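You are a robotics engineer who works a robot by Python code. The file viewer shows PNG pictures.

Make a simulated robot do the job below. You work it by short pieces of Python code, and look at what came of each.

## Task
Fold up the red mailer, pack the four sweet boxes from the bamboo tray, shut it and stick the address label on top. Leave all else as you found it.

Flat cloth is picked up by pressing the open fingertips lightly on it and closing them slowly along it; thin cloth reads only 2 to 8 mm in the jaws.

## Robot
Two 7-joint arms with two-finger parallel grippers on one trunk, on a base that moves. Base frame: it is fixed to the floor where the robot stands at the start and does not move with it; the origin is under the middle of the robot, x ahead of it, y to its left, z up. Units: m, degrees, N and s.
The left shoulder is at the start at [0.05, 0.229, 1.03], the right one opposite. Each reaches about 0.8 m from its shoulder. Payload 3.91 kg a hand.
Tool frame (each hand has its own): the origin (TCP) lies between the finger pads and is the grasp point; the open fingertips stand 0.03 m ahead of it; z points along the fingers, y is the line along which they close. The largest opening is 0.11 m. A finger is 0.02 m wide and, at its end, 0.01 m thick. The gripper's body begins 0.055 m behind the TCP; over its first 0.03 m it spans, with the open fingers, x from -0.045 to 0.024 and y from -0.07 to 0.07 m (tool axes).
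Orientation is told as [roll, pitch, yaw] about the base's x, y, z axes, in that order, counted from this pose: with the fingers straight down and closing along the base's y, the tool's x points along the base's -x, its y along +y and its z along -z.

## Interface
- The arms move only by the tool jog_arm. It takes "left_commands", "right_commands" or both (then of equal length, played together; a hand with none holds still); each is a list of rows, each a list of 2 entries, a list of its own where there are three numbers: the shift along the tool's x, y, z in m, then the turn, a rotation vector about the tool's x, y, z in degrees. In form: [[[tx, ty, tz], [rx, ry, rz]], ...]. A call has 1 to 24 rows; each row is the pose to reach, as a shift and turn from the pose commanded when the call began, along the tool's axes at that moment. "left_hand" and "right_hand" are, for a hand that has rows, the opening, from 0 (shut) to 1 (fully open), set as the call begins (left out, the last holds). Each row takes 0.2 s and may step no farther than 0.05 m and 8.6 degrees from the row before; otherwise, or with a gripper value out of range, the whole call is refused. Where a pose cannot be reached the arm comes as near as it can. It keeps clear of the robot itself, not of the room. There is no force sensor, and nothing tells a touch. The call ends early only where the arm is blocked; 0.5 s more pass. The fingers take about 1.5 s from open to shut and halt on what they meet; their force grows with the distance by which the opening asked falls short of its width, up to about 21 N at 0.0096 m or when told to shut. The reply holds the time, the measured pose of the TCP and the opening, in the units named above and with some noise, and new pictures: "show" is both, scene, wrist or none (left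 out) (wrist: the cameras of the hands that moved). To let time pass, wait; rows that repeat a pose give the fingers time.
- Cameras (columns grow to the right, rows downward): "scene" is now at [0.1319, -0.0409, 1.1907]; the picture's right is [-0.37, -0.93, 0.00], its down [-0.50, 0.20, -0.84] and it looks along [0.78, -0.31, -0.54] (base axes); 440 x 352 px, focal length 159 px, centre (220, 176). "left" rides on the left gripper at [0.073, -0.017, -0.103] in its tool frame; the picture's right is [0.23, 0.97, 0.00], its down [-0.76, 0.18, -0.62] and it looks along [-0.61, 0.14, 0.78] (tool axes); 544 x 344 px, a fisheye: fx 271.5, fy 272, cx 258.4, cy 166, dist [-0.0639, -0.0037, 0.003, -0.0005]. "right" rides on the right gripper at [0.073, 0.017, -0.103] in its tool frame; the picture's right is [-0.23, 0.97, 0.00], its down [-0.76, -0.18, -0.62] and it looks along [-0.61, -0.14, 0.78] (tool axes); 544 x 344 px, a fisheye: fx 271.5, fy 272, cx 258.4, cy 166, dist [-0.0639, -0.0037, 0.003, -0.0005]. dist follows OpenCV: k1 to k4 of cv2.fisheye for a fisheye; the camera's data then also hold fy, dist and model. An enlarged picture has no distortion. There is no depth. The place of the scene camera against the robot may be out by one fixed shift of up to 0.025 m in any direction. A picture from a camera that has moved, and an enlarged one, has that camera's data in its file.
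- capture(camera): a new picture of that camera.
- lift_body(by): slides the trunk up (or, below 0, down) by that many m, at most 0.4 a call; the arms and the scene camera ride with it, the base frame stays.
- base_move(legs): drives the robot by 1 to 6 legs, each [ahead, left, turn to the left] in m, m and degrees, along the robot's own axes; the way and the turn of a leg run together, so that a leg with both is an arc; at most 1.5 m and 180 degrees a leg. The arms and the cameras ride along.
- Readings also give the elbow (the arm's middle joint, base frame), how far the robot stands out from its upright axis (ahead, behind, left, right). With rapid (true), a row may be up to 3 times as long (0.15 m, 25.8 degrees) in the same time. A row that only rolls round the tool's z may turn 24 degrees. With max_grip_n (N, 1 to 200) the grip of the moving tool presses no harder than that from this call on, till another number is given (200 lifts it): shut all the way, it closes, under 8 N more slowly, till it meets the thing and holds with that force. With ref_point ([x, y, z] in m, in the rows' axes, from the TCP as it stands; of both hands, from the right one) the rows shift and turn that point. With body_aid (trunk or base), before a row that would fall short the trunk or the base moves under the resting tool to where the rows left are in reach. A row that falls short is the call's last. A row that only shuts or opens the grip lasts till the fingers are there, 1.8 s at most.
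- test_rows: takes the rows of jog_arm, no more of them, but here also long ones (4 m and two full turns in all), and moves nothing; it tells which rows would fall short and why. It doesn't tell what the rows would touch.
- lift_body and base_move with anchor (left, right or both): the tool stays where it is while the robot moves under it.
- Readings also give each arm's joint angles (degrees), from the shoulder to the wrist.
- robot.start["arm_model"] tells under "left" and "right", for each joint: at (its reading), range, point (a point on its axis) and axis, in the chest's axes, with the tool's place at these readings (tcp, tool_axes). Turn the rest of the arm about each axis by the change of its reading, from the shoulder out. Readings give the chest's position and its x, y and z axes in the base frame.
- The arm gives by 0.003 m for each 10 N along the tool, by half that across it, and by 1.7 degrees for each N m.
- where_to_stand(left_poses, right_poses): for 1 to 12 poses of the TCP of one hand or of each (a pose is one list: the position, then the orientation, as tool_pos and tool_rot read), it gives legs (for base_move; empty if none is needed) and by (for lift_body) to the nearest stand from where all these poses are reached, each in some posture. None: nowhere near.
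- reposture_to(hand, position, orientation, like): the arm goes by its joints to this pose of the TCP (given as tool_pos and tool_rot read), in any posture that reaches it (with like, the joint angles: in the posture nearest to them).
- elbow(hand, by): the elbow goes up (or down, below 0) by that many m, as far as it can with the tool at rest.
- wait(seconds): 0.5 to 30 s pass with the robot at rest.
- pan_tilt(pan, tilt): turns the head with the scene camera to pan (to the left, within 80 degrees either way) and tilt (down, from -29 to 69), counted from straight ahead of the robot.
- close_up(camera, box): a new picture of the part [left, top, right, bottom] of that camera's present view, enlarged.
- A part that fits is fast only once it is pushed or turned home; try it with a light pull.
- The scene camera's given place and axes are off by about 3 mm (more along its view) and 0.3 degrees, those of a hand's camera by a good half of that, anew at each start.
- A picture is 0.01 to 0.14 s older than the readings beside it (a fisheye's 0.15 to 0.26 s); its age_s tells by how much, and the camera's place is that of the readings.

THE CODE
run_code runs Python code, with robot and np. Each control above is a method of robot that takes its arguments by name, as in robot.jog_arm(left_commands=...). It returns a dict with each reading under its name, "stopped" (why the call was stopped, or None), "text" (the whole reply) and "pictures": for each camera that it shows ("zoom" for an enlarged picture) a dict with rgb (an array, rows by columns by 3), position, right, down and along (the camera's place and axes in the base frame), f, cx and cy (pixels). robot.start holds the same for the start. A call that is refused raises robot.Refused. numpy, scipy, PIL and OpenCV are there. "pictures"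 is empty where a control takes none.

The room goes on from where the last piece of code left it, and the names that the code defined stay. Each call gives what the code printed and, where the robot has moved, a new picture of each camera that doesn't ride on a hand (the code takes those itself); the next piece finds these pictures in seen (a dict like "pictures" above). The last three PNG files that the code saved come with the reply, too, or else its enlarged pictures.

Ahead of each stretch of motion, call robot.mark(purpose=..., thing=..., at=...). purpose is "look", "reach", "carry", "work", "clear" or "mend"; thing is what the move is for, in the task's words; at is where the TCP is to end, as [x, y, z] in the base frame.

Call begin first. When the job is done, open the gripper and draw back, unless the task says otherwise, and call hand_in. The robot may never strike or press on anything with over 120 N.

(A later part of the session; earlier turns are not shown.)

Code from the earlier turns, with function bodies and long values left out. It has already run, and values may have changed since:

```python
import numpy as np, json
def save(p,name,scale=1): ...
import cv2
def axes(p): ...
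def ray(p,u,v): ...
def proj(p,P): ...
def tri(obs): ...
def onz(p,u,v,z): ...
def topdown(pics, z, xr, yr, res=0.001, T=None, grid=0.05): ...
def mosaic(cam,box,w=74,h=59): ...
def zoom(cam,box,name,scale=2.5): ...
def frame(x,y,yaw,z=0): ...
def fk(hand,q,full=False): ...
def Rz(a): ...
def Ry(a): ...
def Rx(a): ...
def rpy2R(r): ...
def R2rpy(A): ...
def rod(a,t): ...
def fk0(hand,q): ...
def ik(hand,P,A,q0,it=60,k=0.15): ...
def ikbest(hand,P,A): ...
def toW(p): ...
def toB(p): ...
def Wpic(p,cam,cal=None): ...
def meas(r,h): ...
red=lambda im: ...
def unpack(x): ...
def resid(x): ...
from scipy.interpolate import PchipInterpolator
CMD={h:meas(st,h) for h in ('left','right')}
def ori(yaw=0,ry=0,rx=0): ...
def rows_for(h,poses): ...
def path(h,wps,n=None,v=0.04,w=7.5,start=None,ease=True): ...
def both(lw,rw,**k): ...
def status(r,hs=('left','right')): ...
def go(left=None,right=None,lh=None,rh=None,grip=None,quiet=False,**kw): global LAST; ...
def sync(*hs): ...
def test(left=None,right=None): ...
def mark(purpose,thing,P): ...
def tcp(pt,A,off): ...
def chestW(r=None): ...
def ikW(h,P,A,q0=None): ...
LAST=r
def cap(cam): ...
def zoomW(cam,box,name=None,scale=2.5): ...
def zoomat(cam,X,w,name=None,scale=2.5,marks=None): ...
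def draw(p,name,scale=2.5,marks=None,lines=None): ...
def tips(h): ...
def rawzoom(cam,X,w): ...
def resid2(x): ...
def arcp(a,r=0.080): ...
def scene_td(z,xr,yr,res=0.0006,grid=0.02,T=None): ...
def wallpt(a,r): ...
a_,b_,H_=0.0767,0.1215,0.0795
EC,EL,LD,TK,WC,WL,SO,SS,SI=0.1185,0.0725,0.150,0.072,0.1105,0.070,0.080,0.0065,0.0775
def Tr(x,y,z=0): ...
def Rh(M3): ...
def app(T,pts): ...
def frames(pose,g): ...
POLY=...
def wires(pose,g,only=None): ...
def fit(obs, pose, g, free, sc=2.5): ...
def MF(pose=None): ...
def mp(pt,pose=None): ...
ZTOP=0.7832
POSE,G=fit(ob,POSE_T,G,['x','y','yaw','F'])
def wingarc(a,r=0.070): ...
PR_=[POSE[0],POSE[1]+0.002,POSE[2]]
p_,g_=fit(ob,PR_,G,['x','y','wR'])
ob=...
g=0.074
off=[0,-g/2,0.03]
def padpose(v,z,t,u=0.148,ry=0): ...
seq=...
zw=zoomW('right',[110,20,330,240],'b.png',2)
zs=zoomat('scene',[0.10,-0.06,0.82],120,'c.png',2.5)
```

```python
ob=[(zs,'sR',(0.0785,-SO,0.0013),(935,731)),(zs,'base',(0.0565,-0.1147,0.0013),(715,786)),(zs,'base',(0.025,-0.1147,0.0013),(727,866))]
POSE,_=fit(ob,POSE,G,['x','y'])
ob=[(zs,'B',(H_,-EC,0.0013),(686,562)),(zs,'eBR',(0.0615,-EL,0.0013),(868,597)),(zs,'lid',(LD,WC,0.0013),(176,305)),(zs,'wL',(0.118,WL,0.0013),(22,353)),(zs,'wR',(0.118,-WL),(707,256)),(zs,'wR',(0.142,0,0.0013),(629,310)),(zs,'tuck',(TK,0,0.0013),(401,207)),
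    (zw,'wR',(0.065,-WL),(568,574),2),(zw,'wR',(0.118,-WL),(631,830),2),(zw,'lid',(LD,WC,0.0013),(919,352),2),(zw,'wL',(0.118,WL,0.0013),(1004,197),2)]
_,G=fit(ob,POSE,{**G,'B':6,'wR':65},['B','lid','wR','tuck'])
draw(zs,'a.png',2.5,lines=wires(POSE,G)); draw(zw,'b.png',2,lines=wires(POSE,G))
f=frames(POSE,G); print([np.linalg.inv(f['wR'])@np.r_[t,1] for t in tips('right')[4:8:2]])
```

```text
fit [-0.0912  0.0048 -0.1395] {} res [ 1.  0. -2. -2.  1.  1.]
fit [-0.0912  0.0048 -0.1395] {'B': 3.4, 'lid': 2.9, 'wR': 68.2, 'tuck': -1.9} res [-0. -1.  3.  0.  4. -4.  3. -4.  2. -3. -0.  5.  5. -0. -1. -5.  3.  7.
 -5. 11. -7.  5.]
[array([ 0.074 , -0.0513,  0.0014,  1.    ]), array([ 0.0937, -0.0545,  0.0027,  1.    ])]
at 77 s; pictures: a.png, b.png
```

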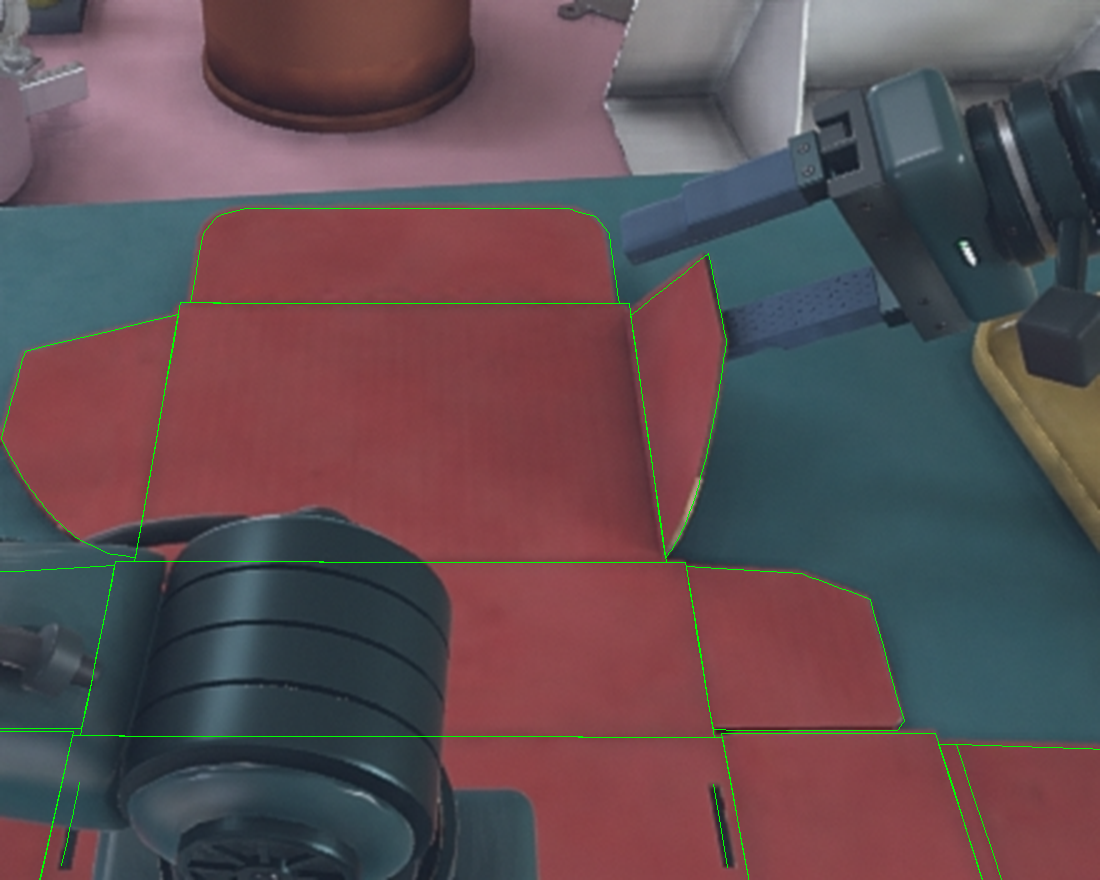

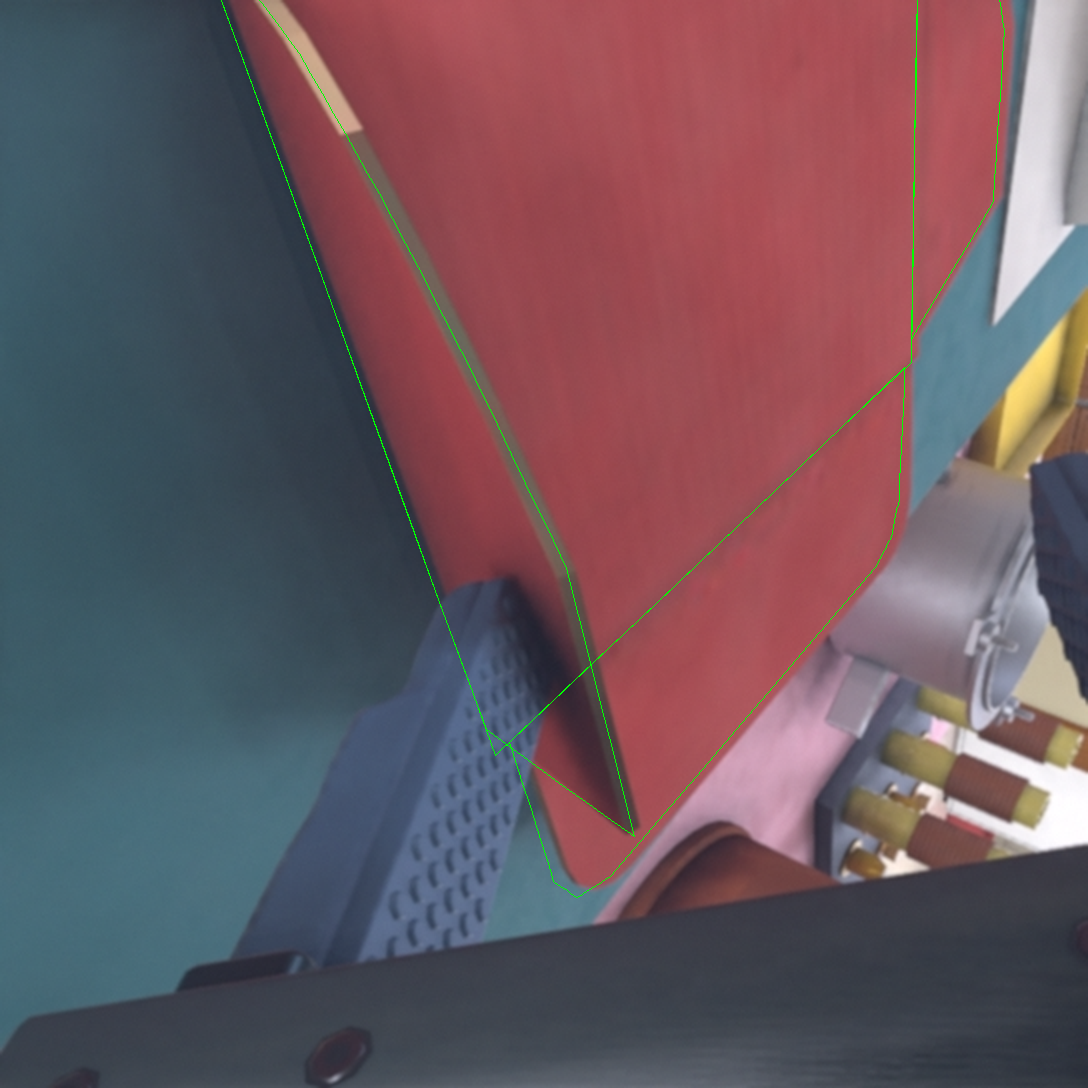

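```python
PRp=[-0.0905,0.0075,-0.14]
Aloc=np.array([[-1,0,0],[0,0,1],[0,1,0]],float).T
def wingpose(B,l,w,pose=None,x=0.073,y=-0.052,n=0.0):
    T=frames(pose or PRp,{'B':B,'lid':l,'wR':w})['wR']
    return (app(T,[(x,y,n)])[0],T[:3,:3]@Aloc)
def ikseq(h,seq,q=None):
    q=np.array(LAST[h+'_joint angles'] if q is None else q,float); out=[]
    for P,A in seq:
        q,e,m=ikW(h,P,A,q); out.append((np.round(q),round(e*1000,1),round(m)))
    return out
traj=[(2,0,50),(20,0,36),(45,0,15),(70,0,0),(90,0,-5),(105,-10,-8),(120,-24,-10),(136,-42,-10)]
for t,o in zip(traj,ikseq('right',[wingpose(*t) for t in traj])): print(t,o)
sA=path('right',[padpose(-0.131,0.825,50,0.141,-9),padpose(-0.131,0.804,42,0.139,-3)],n=4)
mark('reach','red mailer lid flap',wingpose(2,0,50)[0])
go(right=sA)
go(right=path('right',[wingpose(2,0,50)],n=4,ease=False)+[wingpose(2,0,50)],rh=0,grip=200)
zw=zoomW('right',[150,20,370,240],'b.png',2)
zs=zoomat('scene',[0.10,-0.06,0.82],120,'c.png',2.5)
```

```text
(2, 0, 50) (array([ 64.,  22., -59.,  45.,  98., -74.,  10.]), np.float64(0.0), 41)
(20, 0, 36) (array([ 49.,  30., -41.,  66.,  98., -67.,  -0.]), np.float64(0.0), 48)
(45, 0, 15) (array([ 35.,  25., -17.,  70., 107., -75., -33.]), np.float64(0.0), 40)
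(70, 0, 0) (array([ 31.,  23., -11.,  72., 116., -87., -59.]), np.float64(0.0), 28)
(90, 0, -5) (array([ 26.,  27., -11.,  83., 119., -88., -76.]), np.float64(0.0), 27)
(105, -10, -8) (array([ 23.,  29., -12.,  87., 121., -89., -81.]), np.float64(0.0), 26)
(120, -24, -10) (array([ 21.,  30., -13.,  89., 122., -89., -83.]), np.float64(0.0), 26)
(136, -42, -10) (array([ 17.,  31., -12.,  91., 123., -89., -83.]), np.float64(0.0), 26)
right: P=[ 0.1374 -0.1238  0.8503] err_mm=[ 0.9 -0.2 -0.7] rot_err=[-0.  -0.2 -0. ] gap=0.0741 q=[69.1, 25.1, -71.1, 49.4, 109.8, -69.3, 11.4]
right: P=[ 0.1383 -0.1392  0.8257] err_mm=[ 1.4 -2.2 -0.9] rot_err=[-0. -0.  0.] gap=0.0027 q=[68.9, 24.3, -73.7, 45.2, 110.8, -69.4, 8.7]
at 79 s; pictures: scene, b.png, c.png
```

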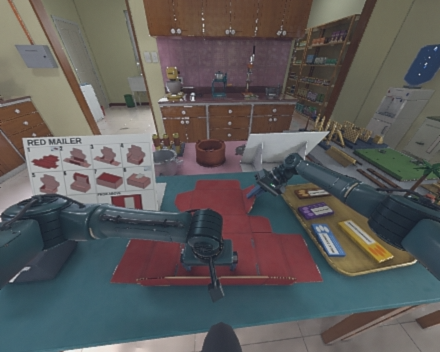

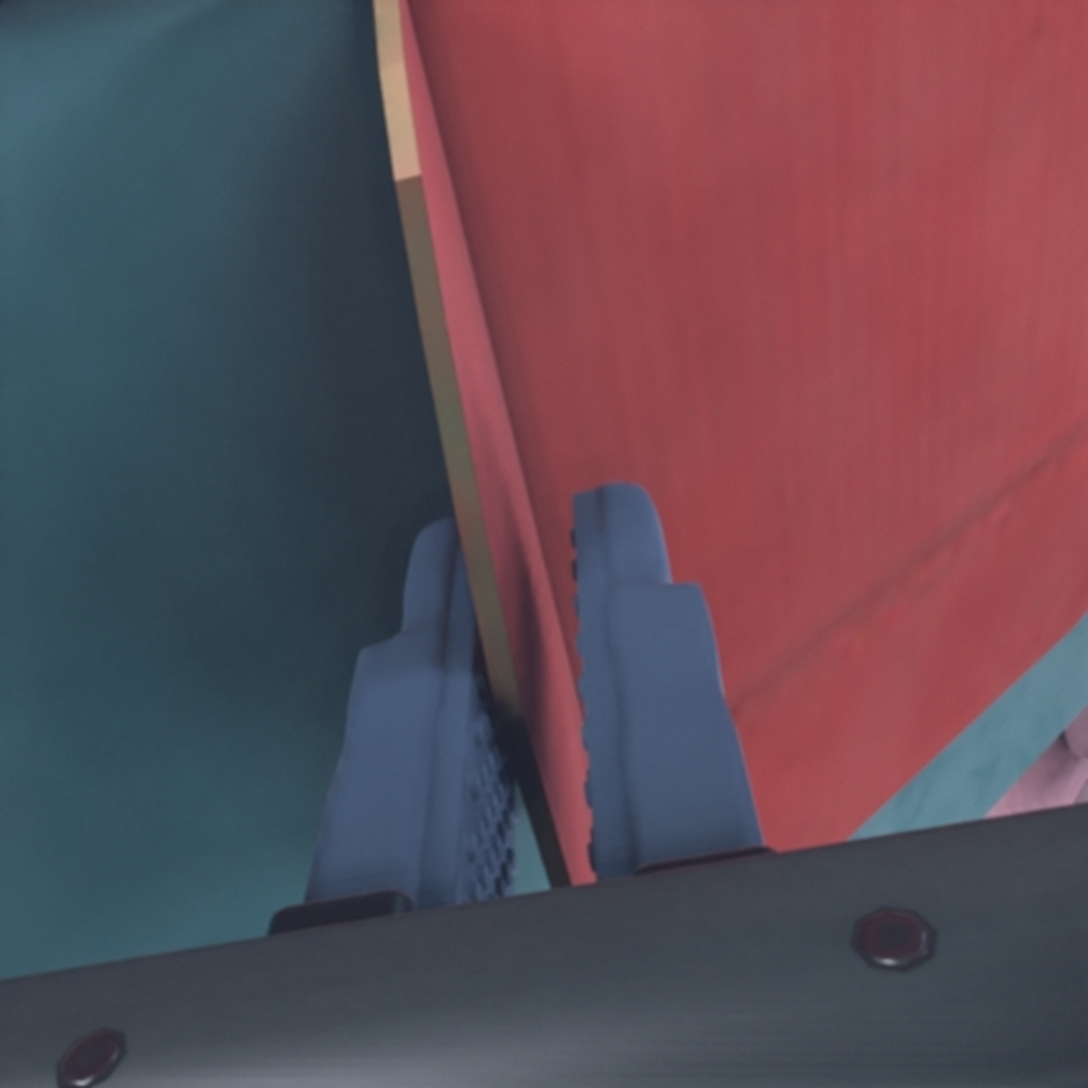

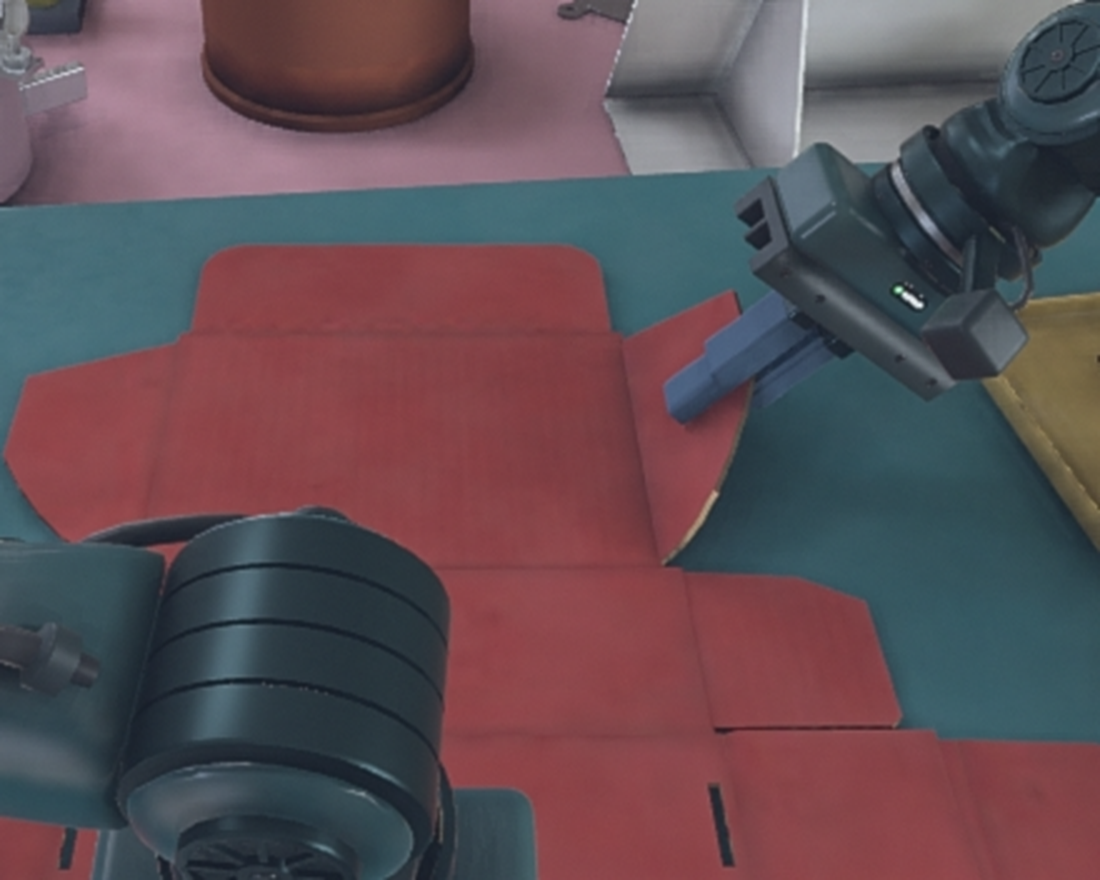

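```python
zw=zoomW('right',[150,20,370,240]); 
ob=[(zs,'B',(H_,-EC,0.0013),(683,568)),(zs,'eBR',(0.0615,-EL,0.0013),(864,600)),(zs,'lid',(LD,WC,0.0013),(179,336)),(zs,'wL',(0.118,WL,0.0013),(27,379)),(zs,'wR',(0.118,-WL),(736,291)),(zs,'wR',(0.142,0,0.0013),(623,341)),(zs,'tuck',(TK,0,0.0013),(401,245)),(zs,'sR',(0.0785,-SO,0.0013),(935,730))]
P2,G=fit(ob,POSE,{**G,'B':1,'lid':0,'wR':50},['x','y','B','wR'])
f=frames([P2[0]+0.001,P2[1]+0.0025,P2[2]],G); print(np.linalg.inv(f['wR'])@np.r_[meas(LAST,'right')[0],1],np.linalg.inv(f['wR'])@np.r_[CMD['right'][0],1])
draw(zw,'a.png',2,lines=wires([P2[0]+0.001,P2[1]+0.0025,P2[2]],G))
```

```text
fit [-0.0913  0.0061 -0.1395] {'B': 0.0, 'wR': 50.3} res [-2. -0.  1.  3.  2. -4.  1. -4.  0. -0. -1.  2.  3.  3. -3.  1.]
[ 0.0727 -0.0574 -0.0001  1.    ] [ 0.0713 -0.0567  0.0022  1.    ]
at 79 s; pictures: a.png
```

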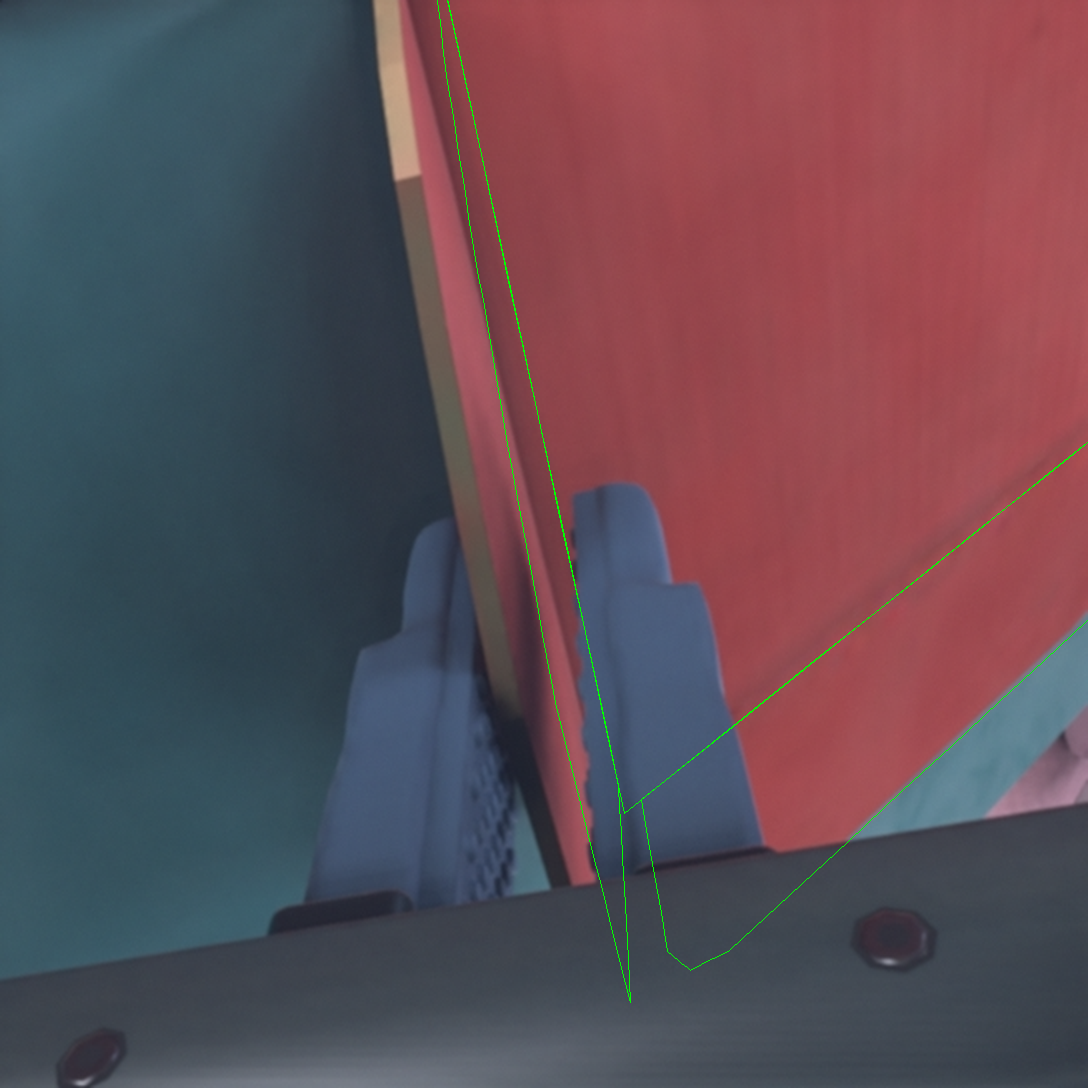

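```python
POSE=P2; PRp=[P2[0]+0.001,P2[1]+0.003,P2[2]]
Tw=frames(PRp,G)['wR']; Tc=np.eye(4); Tc[:3,:3]=CMD['right'][1]; Tc[:3,3]=CMD['right'][0]
Trel=np.linalg.inv(Tw)@Tc; Trel[2,3]=0.0005; print(Trel)
def wp2(B,l,w):
    T=frames(PRp,{'B':B,'lid':l,'wR':w})['wR']@Trel; return (T[:3,3],T[:3,:3])
def interp(keys,n):
    keys=np.array(keys,float); s=np.r_[0,np.cumsum(np.linalg.norm(np.diff(keys,axis=0),axis=1))]
    wt=np.ones(n); wt[0]=0.5; wt[-1]=0.5; t=np.cumsum(wt)/wt.sum()*s[-1]
    return PchipInterpolator(s,keys)(np.minimum(t,s[-1]))
seq=[wp2(*k) for k in interp([(0,0,50),(20,0,40),(45,0,20),(70,0,6),(92,-2,0)],16)]
test(right=seq); mark('work','red mailer back wall',seq[-1][0])
go(right=seq)
zs=zoomat('scene',[0.0,0.0,0.9],200,'a.png',2.5); draw(zs,'a.png',2.5,lines=wires(POSE,{**G,'B':92,'lid':-2,'wR':0,'tuck':0}))
save(cap('right'),'b.png',2); status(LAST,['left'])
```

```text
[[-0.9994 -0.022   0.0263  0.0713]
 [ 0.0264 -0.0055  0.9996 -0.057 ]
 [-0.0219  0.9997  0.0061  0.0005]
 [ 0.      0.      0.      1.    ]]
TEST 16 every row is in reach
right: P=[-0.0171 -0.1617  0.9327] err_mm=[ 0.2 -3.1  0.4] rot_err=[ 0.4 -0.7 -0.5] gap=0.0023 q=[26.8, 43.0, -29.7, 87.5, 139.7, -70.3, -88.8]
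left: P=[-0.1291  0.0245  0.8133] err_mm=[ 1.2  0.5 11.5] rot_err=[-0.   0.1  0.3] gap=0.1098 q=[69.2, 22.2, -92.9, 115.9, 60.1, -89.5, 94.9]
at 83 s; pictures: scene, a.png, b.png
```

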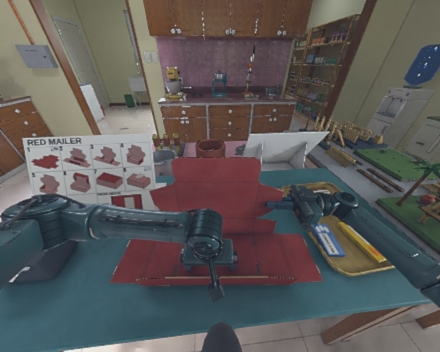

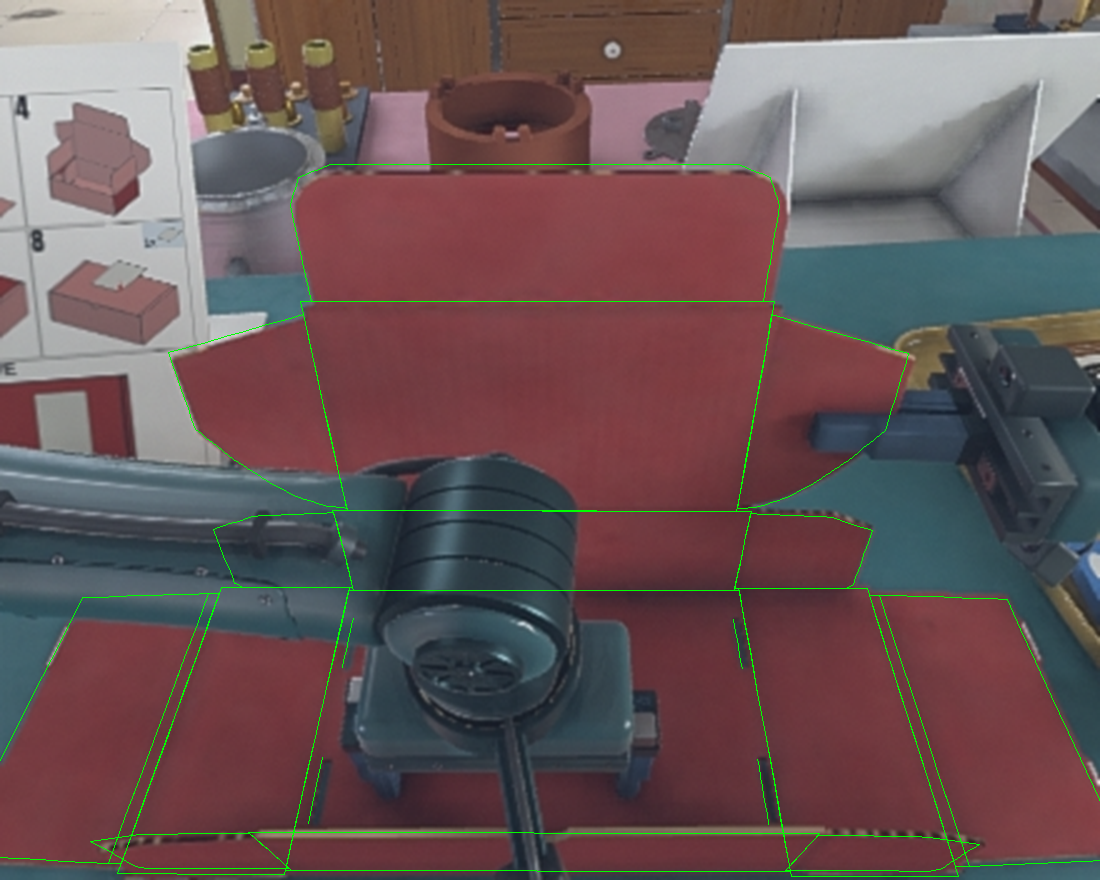

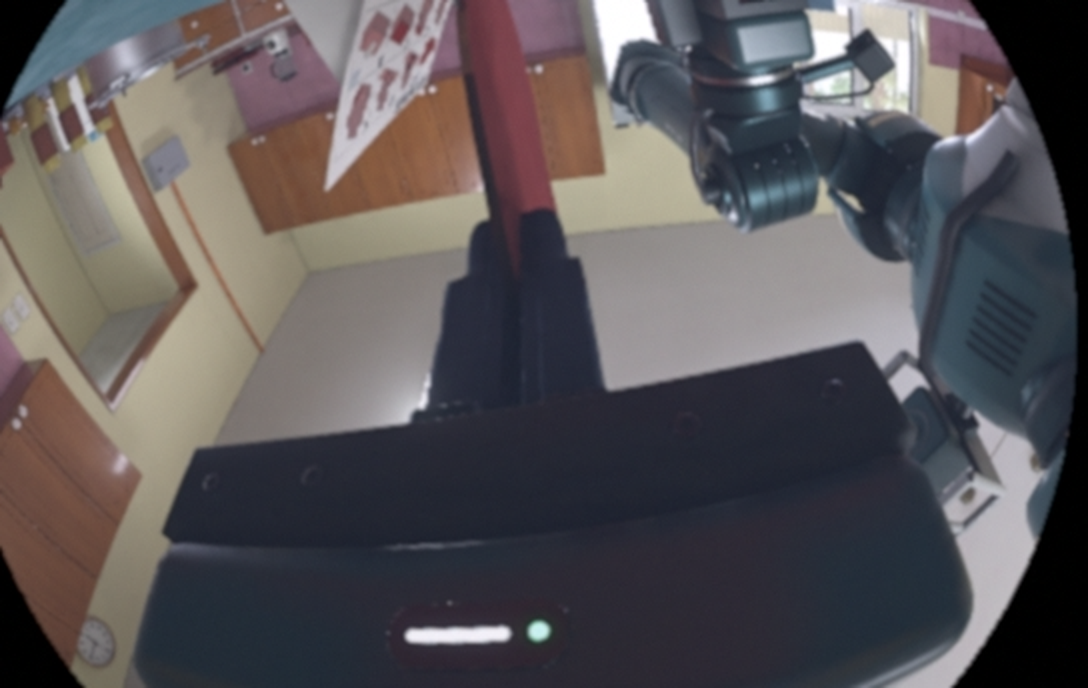

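```python
seq=[wp2(*k) for k in interp([(92,-2,0),(115,-28,0),(138,-57,0)],7)]
test(right=seq); mark('work','red mailer back wall',seq[-1][0])
go(right=seq)
zs=zoomat('scene',[-0.03,-0.03,0.88],170); draw(zs,'a.png',2.5,lines=wires(POSE,{**G,'B':138,'lid':-57,'wR':0,'tuck':0}))
zr=cap('right'); draw(zr,'b.png',2,lines=wires(PRp,{**G,'B':138,'lid':-57,'wR':0,'tuck':0},['B','eBR','lid'])); print(LAST['right_elbow'])
```

```text
TEST 7 every row is in reach
right: P=[-0.0622 -0.1616  0.9086] err_mm=[ 0.2 -3.1  3.4] rot_err=[ 0.6 -1.2 -0.4] gap=0.0025 q=[17.4, 47.2, -28.3, 95.1, 141.8, -67.1, -84.9]
[0.1947, -0.8802, 0.9203]
at 85 s; pictures: scene, a.png, b.png
```

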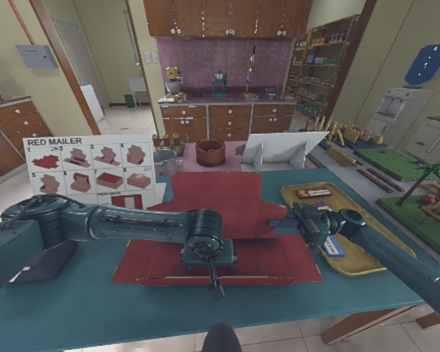

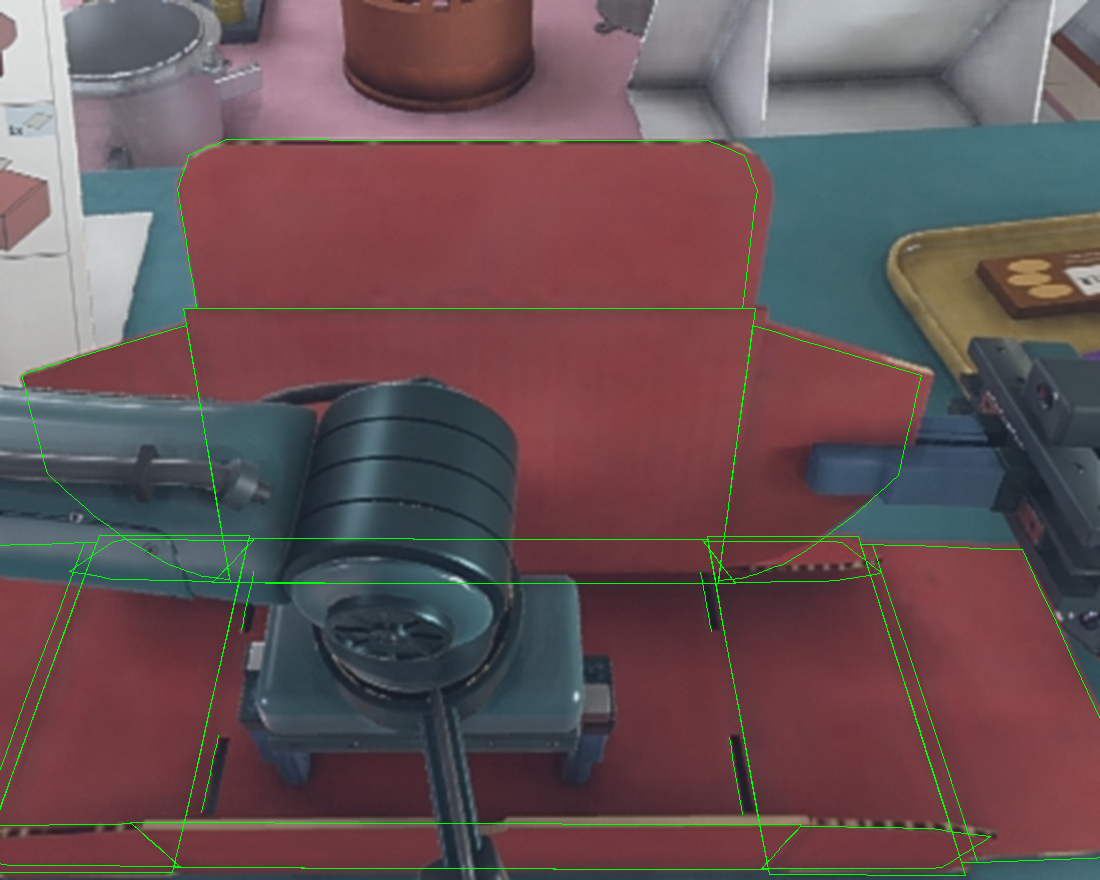

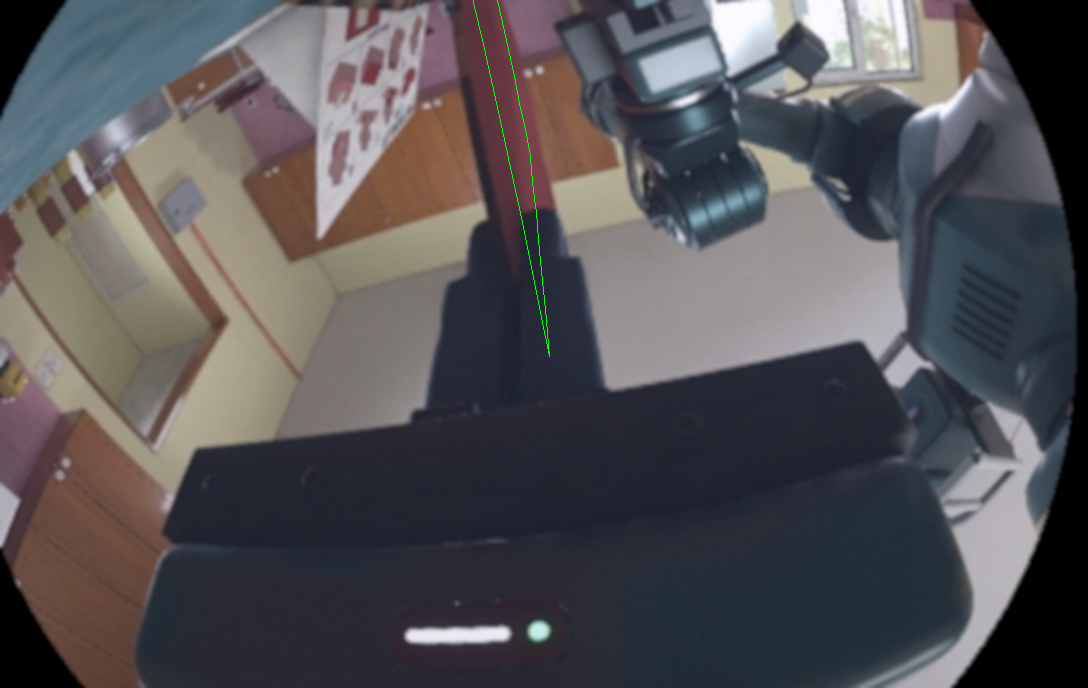

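```python
ob=[(zs,'base',(-0.025,-0.1147,0.0013),(738,736)),(zs,'base',(-0.025,0.1147,0.0013),(224,736)),(zs,'base',(0.025,-0.1147,0.0013),(718,629)),(zs,'base',(-0.0565,-0.1147,0.0013),(751,812)),(zs,'base',(-0.0565,0.1147,0.0013),(210,814))]
P2,_=fit(ob,POSE,G,['x','y','yaw'])
z3=zoomat('scene',[-0.07,-0.15,0.85],74,'c.png',2.5)
ob=[(zs,'lid',(LD,WC),(185,309)),(zs,'lid',(LD,-WC),(768,307)),(zs,'wR',(0.118,-WL),(933,371)),(zs,'wL',(0.118,WL),(20,376)),(zs,'eBR',(0.0742,-0.047),(832,567)),(zs,'eBR',(0.0615,-EL),(880,562)),(zs,'B',(H_,-0.05),(620,574))]
fit(ob,P2,{**G,'B':135,'lid':-55,'wR':0},['B','lid','wR'])
```

```text
fit [-0.0912  0.0028  0.154 ] {} res [-1. -0.  2.  1. -1.  1. -0.  0. -0. -0.]
fit [-0.0912  0.0028  0.154 ] {'B': 134.4, 'lid': -49.9, 'wR': -0.7} res [  1.   1.  -0.   2.   0.  -0.   2.  -1.  10.   1.   7.   0. -29.  -3.]
at 85 s; pictures: c.png
```

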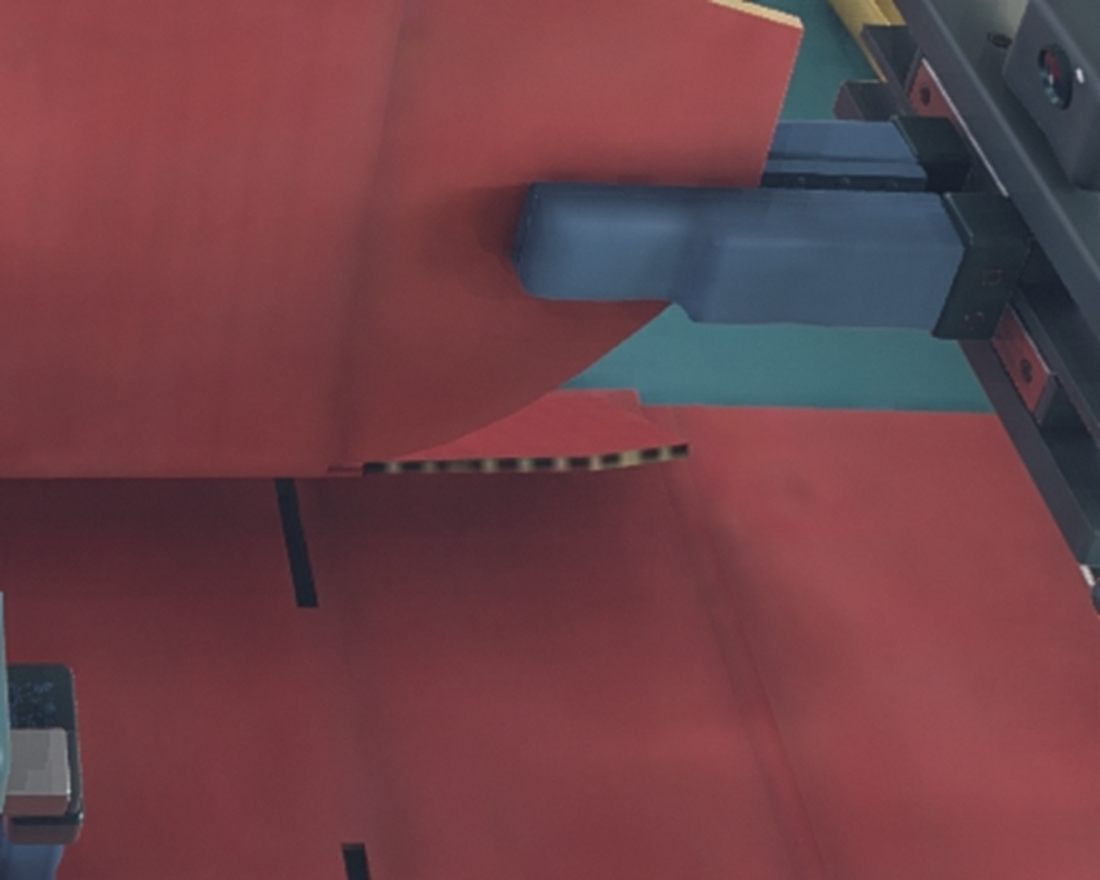

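```python
POSE=P2; PRp[1]-=0.0015
s1=[wp2(141,-62,0),wp2(143,-66,0)]
s2=[wp2(*k) for k in interp([(143,-66,0),(120,-42,-10),(100,-22,-26)],8)]
s3=[wp2(*k) for k in interp([(100,-22,-26),(94,-17,-12),(91,-15,0)],5)]
test(right=s1+s2+s3); mark('work','red mailer back wall',s3[-1][0])
go(right=s1+s2+s3)
Pr,Ar=CMD['right']
mark('clear','red mailer lid flap',Pr-Ar[:,2]*0.06)
go(right=[(Pr,Ar),(Pr-Ar[:,2]*0.005,Ar),(Pr-Ar[:,2]*0.025,Ar),(Pr-Ar[:,2]*0.05,Ar),(Pr-Ar[:,2]*0.06,Ar)],rh=0.5)
zs=zoomat('scene',[0.0,0.0,0.88],215); draw(zs,'a.png',2.5,lines=wires(POSE,{**G,'B':90,'lid':-15,'wR':0,'tuck':0}))
zr=cap('right'); draw(zr,'b.png',2,lines=wires(PRp,{**G,'B':90,'lid':-15,'wR':0,'tuck':0},['B','eBR','lid','wR']))
```

```text
TEST 15 every row is in reach
right: P=[ 0.0007 -0.1621  0.9306] err_mm=[-0.7 -2.   0.3] rot_err=[ 0.5  0.3 -0.1] gap=0.0022 q=[30.9, 41.8, -32.8, 82.5, 140.9, -71.4, -75.3]
right: P=[ 0.0017 -0.2211  0.926 ] err_mm=[ 0.5 -1.  -2.7] rot_err=[ 0.1 -0.1 -0.3] gap=0.0546 q=[30.9, 45.8, -30.6, 76.4, 144.2, -79.7, -78.5]
at 91 s; pictures: scene, a.png, b.png
```

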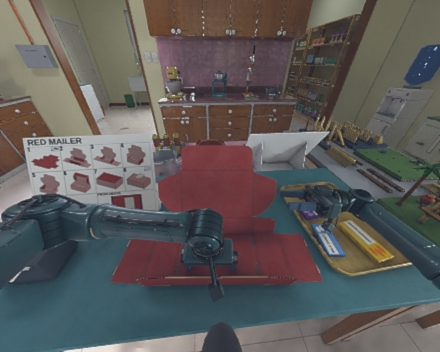

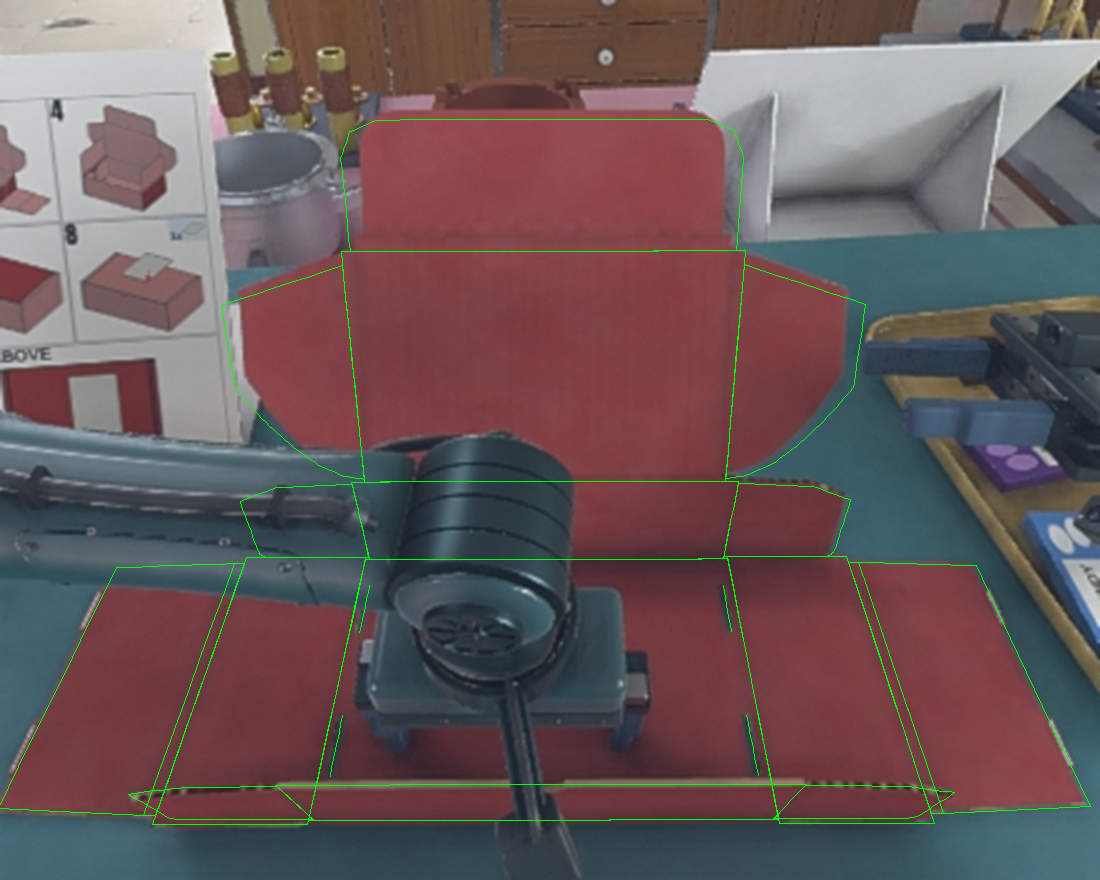

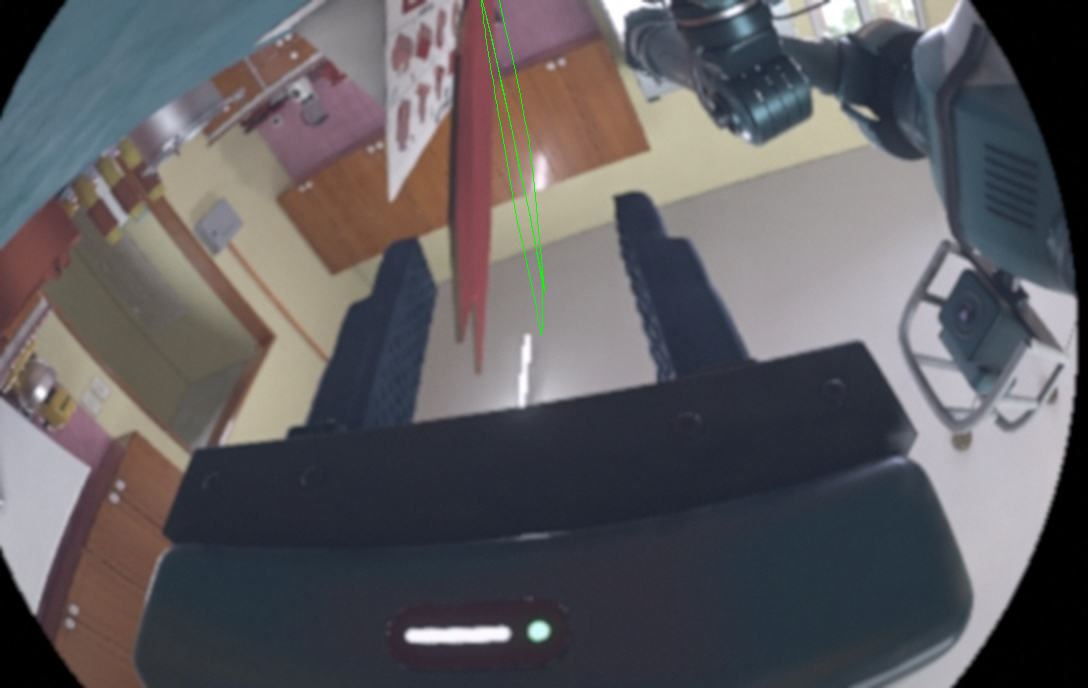

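```python
ob=[(zs,'lid',(LD,WC),(354,236)),(zs,'lid',(LD,-WC),(732,235)),(zs,'wR',(0.118,-WL),(847,288)),(zs,'wL',(0.118,WL),(239,289)),(zs,'eBR',(0.0742,-0.047),(812,481)),(zs,'eBR',(0.0615,-EL),(845,494)),(zs,'B',(H_,-EC),(737,477)),(zs,'tuck',(TK,0),(543,111)),
 (zs,'F',(-H_,EC),(277,785)),(zs,'F',(-H_,-EC),(806,782))]
_,G=fit(ob,POSE,{**G,'B':88,'lid':-20,'wR':0},['B','lid','wR','wL','tuck','F'])
print(G)
```

```text
fit [-0.0912  0.0028  0.154 ] {'B': 86.6, 'lid': -22.1, 'wR': -3.0, 'wL': -0.3, 'tuck': 9.3, 'F': 80.0} res [ 1. -1.  1. -0.  1. -1.  0.  0.  0.  0.  4.  1.  0. -2.  0.  0. -1. -1.
  0.  1.]
{'F': np.float64(80.00559348133463), 'B': np.float64(86.64334378759534), 'wR': np.float64(-2.9927681376512223), 'lid': np.float64(-22.078812234514494), 'tuck': np.float64(9.307554278078713), 'wL': np.float64(-0.328139026971739)}
at 91 s; pictures: none, as the robot has not moved
```

```python
from matplotlib.path import Path as MPath
```

```text
Traceback (most recent call last):
  File "code58", line 2, in <module>
    from matplotlib.path import Path as MPath
ModuleNotFoundError: No module named 'matplotlib'
at 91 s; pictures: none, as the robot has not moved
```

```python
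def gboxes(h,g):
    s=-1 if h=='left' else 1; B={}
    for n,k in (('f+',1),('f-',-1)):
        B[n+'tip']=([0,k*(g/2+0.005),0.0175],[0.01,0.005,0.0125])
        B[n+'mid']=([0,k*(g/2+0.007),-0.02],[0.01,0.007,0.025])
        B[n+'car']=([0,k*(g/2+0.009),-0.055],[0.012,0.009,0.01])
    B['palm']=([0,0,-0.085],[0.024,0.068,0.03]); B['box']=([-0.035,0,-0.10],[0.012,0.025,0.028])
    B['wrist']=([0,0,-0.14],[0.038,0.038,0.03]); B['j6']=([0,0,-0.19],[0.05,0.05,0.042])
    B['cam']=([0.082,s*0.018,-0.113],[0.019,0.019,0.019]); B['strut']=([0.05,s*0.01,-0.13],[0.02,0.012,0.012])
    return {k:(np.array(c),np.array(e)) for k,(c,e) in B.items()}
def sdbox(p,c,e):
    d=np.abs(p-c)-e; return np.linalg.norm(np.maximum(d,0),axis=1)+np.minimum(d.max(1),0)
SAMP={}
for k,pl in POLY.items():
    pl=np.array(pl); e=np.vstack([np.linspace(a,b,max(2,int(np.linalg.norm(b-a)/0.004))) for a,b in zip(pl,np.roll(pl,-1,0))])
    X,Y=np.meshgrid(np.arange(pl[:,0].min(),pl[:,0].max(),0.005),np.arange(pl[:,1].min(),pl[:,1].max(),0.005)); q=np.c_[X.ravel(),Y.ravel()]
    ins=np.array([cv2.pointPolygonTest((pl*1000).astype(np.float32),(float(a*1000),float(b*1000)),False)>0 for a,b in q]); SAMP[k]=np.vstack([e,q[ins]])
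def gpoints(h,P,A,g):
    o=[]
    for c,e in gboxes(h,g).values():
        t=[np.linspace(-x,x,max(2,int(x/0.006)+1)) for x in e]; o.append(c+np.stack(np.meshgrid(*t),-1).reshape(-1,3))
    return np.vstack(o)@A.T+P
def slab(x0,x1,y0,y1,z): X,Y=np.meshgrid(np.arange(x0,x1,0.008),np.arange(y0,y1,0.008)); return np.c_[X.ravel(),Y.ravel(),np.full(X.size,z)]
ENV={'tray':np.vstack([slab(-0.14,0.05,-0.6,-0.305,0.812),slab(0.05,0.25,-0.6,-0.28,0.812)])}
def clear(h,P,A,g,pose,ang,other=None,skip=(),lim=0.008,extra=None):
    f=frames(pose,ang); sets={k:app(f[k],SAMP[k]) for k in POLY if k not in skip}; sets.update(ENV)
    if other is not None: sets['other']=gpoints('left' if h=='right' else 'right',*other)
    if extra: sets.update(extra)
    out=[]; B=gboxes(h,g)
    for k,pts in sets.items():
        q=(pts-P)@A; m=min((sdbox(q,c,e).min(),n) for n,(c,e) in B.items())
        if m[0]<lim: out.append(f'{m[1]}/{k}:{m[0]*1000:.0f}')
    zmin=gpoints(h,P,A,g)[:,2].min()
    if zmin<0.781+lim: out.append(f'table:{(zmin-0.780)*1000:.0f}')
    return out
def fingerpts(g,which):
    o=[]
    for k in which:
        o+=[[x,k*g/2,0.03] for x in (-0.01,0.01)]+[[x,k*(g/2+0.0085),0.0285] for x in (-0.0085,0.0085)]
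    return np.array(o)
def push_pose(pose,ang,panel,pt,A,g,which,standoff=0.0):
    # put the finger's supporting tip corner on the panel's outer face (local -z) at local point pt
    T=frames(pose,ang)[panel]; n=T[:3,2]; X=app(T,[(pt[0],pt[1],-0.0014-standoff)])[0]
    fp=fingerpts(g,which)@A.T; d=fp@n; w=np.exp((d-d.max())/0.002); w/=w.sum(); c=w@fp; c=c+n*(d.max()-c@n)
    return (X-c,A)
PRp=[POSE[0]+0.001,POSE[1]+0.002,POSE[2]]
AHL=Rz(POSE[2])@ori(-90); PHL=mp([0.0,0.075,ZTOP+0.03-0.008])
gE=0.05; AE=ori(90,rx=35)
for ph in (0,20,45,70,90,115,137):
    an={**G,'eBR':ph}; P,A=push_pose(PRp,an,'eBR',(0.025,-0.055),AE,gE,[-1])
    print('B',ph,P,clear('right',P,A,gE,PRp,an,(PHL,AHL,0.08)),ikW('right',P,A,[60,35,-60,90,110,-60,-60])[0].round())
for ph,z in ((0,0.06),(20,0.06),(45,0.055),(70,0.045),(90,0.035),(115,0.025),(137,0.025)):
    an={**G,'eBR':93,'F':88,'eFR':ph}; P,A=push_pose(PRp,an,'eFR',(-z,-0.055),AE,0.0,[1,-1])
    print('F',ph,P,clear('right',P,A,0,PRp,an,(PHL,AHL,0.08)),ikW('right',P,A,[60,35,-60,90,110,-60,-60])[0].round())
print(clear('left',PHL+[0,0,0.008],AHL,0.08,POSE,G))
```

```text
B 0 [-0.0349 -0.187   0.83  ] ['f-mid/eBR:-1'] [ 51.  55. -63. 101.  96. -66. -56.]
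B 20 [-0.0538 -0.1905  0.8268] ['f-tip/eBR:2'] [ 49.  58. -63. 105.  96. -64. -55.]
B 45 [-0.0745 -0.179   0.8275] ['f-tip/eBR:3'] [ 48.  60. -64. 110.  94. -62. -51.]
B 70 [-0.0883 -0.1594  0.8283] ['f-tip/eBR:3'] [ 48.  59. -66. 114.  91. -60. -46.]
B 90 [-0.0938 -0.1405  0.8284] ['f-tip/eBR:2'] [ 49.  57. -68. 115.  88. -60. -42.]
B 115 [-0.0932 -0.1161  0.828 ] ['f-tip/eBR:1'] [ 51.  53. -70. 115.  85. -60. -38.]
B 137 [-0.0834 -0.0981  0.8273] ['f-tip/eBR:1'] [ 52.  49. -71. 113.  84. -60. -36.]
F 0 [-0.1786 -0.186   0.8643] ['f-tip/eFR:-0'] [ 44.  77. -64. 134.  93. -55. -43.]
F 20 [-0.1598 -0.1887  0.8612] ['f-tip/eFR:1'] [ 45.  75. -64. 130.  94. -57. -45.]
F 45 [-0.1381 -0.1779  0.8564] ['f-tip/eFR:0'] [ 47.  69. -64. 126.  93. -59. -44.]
F 70 [-0.1206 -0.159   0.8469] ['f-tip/eFR:1'] [ 48.  64. -66. 122.  90. -59. -42.]
F 90 [-0.1128 -0.1406  0.8371] ['f+tip/eFR:2'] [ 49.  60. -68. 120.  87. -59. -39.]
F 115 [-0.1123 -0.1169  0.8269] ['f+tip/eFR:1'] [ 49.  55. -70. 119.  83. -58. -36.]
F 137 [-0.1212 -0.0987  0.8265] ['f+tip/eFR:1'] [ 50.  53. -72. 121.  80. -58. -31.]
['f+tip/base:2', 'table:3']
at 91 s; pictures: none, as the robot has not moved
```

```python
def checkpath(h,seq,g,pose,angs,other=None,skip=(),lim=0.005,extra=None):
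    for i,(P,A) in enumerate(seq):
        an=angs[i] if isinstance(angs,list) else angs; gi=g[i] if isinstance(g,(list,np.ndarray)) else g
        ot=other[i] if isinstance(other,list) else other
        c=clear(h,P,A,gi,pose,an,ot,skip,lim,extra)
        if c: print(h,i,c)
Pl,Al=CMD['left']
lw=[(Pl+[0.003,0,0.028],Al),((Pl+PHL)/2+[0,0,0.03],ori(-45,ry=-3)),(PHL+[0,0,0.022],AHL),(PHL,AHL)]
S0p=push_pose(PRp,G,'eBR',(0.025,-0.055),AE,gE,[-1],0.012)
rw=[(np.array([-0.008,-0.243,0.905]),Ry(8)@ori(90,rx=64)),(np.array([-0.02,-0.222,0.855]),ori(90,rx=40)),S0p]
l,r_=both(lw,rw); test(l,r_)
checkpath('right',r_,gE,PRp,G,[(P,A,0.09) for P,A in l]); checkpath('left',l[:-2],0.09,POSE,G)
```

```text
TEST 15 every row is in reach
at 91 s; pictures: scene
```

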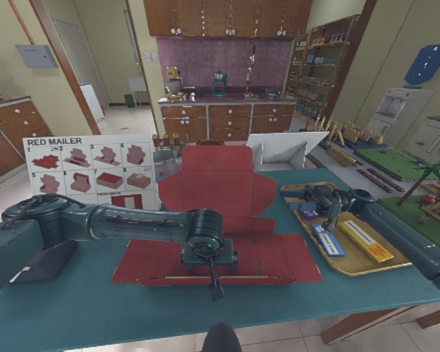

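```python
mark('reach','red mailer back right ear',S0p[0])
go(l,r_,lh=0.08/0.11,rh=gE/0.11)
zs=zoomat('scene',[-0.09,-0.1,0.82],130); draw(zs,'a.png',2.5,lines=wires(POSE,G))
seq=[push_pose(PRp,{**G,'B':88,'eBR':ph},'eBR',(0.025,-0.055),AE,gE,[-1]) for ph in (0,18,38,58,78,98,116,130,138)]
test(right=seq); mark('work','red mailer back right ear',seq[-1][0])
go(right=seq)
zs1=zoomat('scene',[-0.09,-0.1,0.82],130); draw(zs1,'b.png',2.5,lines=wires(POSE,{**G,'eBR':138},['eBR','B']))
zl=cap('left'); draw(zl,'c.png',2,lines=wires(POSE,{**G,'eBR':138},['eBR','B']))
```

```text
left: P=[-0.0908  0.0767  0.8147] err_mm=[ 0.6 -1.1  9.5] rot_err=[-0.1  0.  -0.4] gap=0.0796 q=[77.6, 30.5, -98.2, 109.4, 74.9, -80.0, -9.1]
right: P=[-0.0227 -0.1886  0.8287] err_mm=[ 0.2 -1.6 -0.6] rot_err=[ 0.2 -0.1 -0.1] gap=0.0497 q=[43.4, 50.7, -51.8, 97.8, 91.8, -72.1, -57.4]
TEST 9 every row is in reach
right: P=[-0.0831 -0.0974  0.826 ] err_mm=[ 0.3 -0.  -0.4] rot_err=[ 0.2 -0.1 -0.1] gap=0.0497 q=[41.8, 46.1, -57.5, 112.8, 79.5, -67.8, -37.5]
at 97 s; pictures: scene, a.png, b.png, c.png
```

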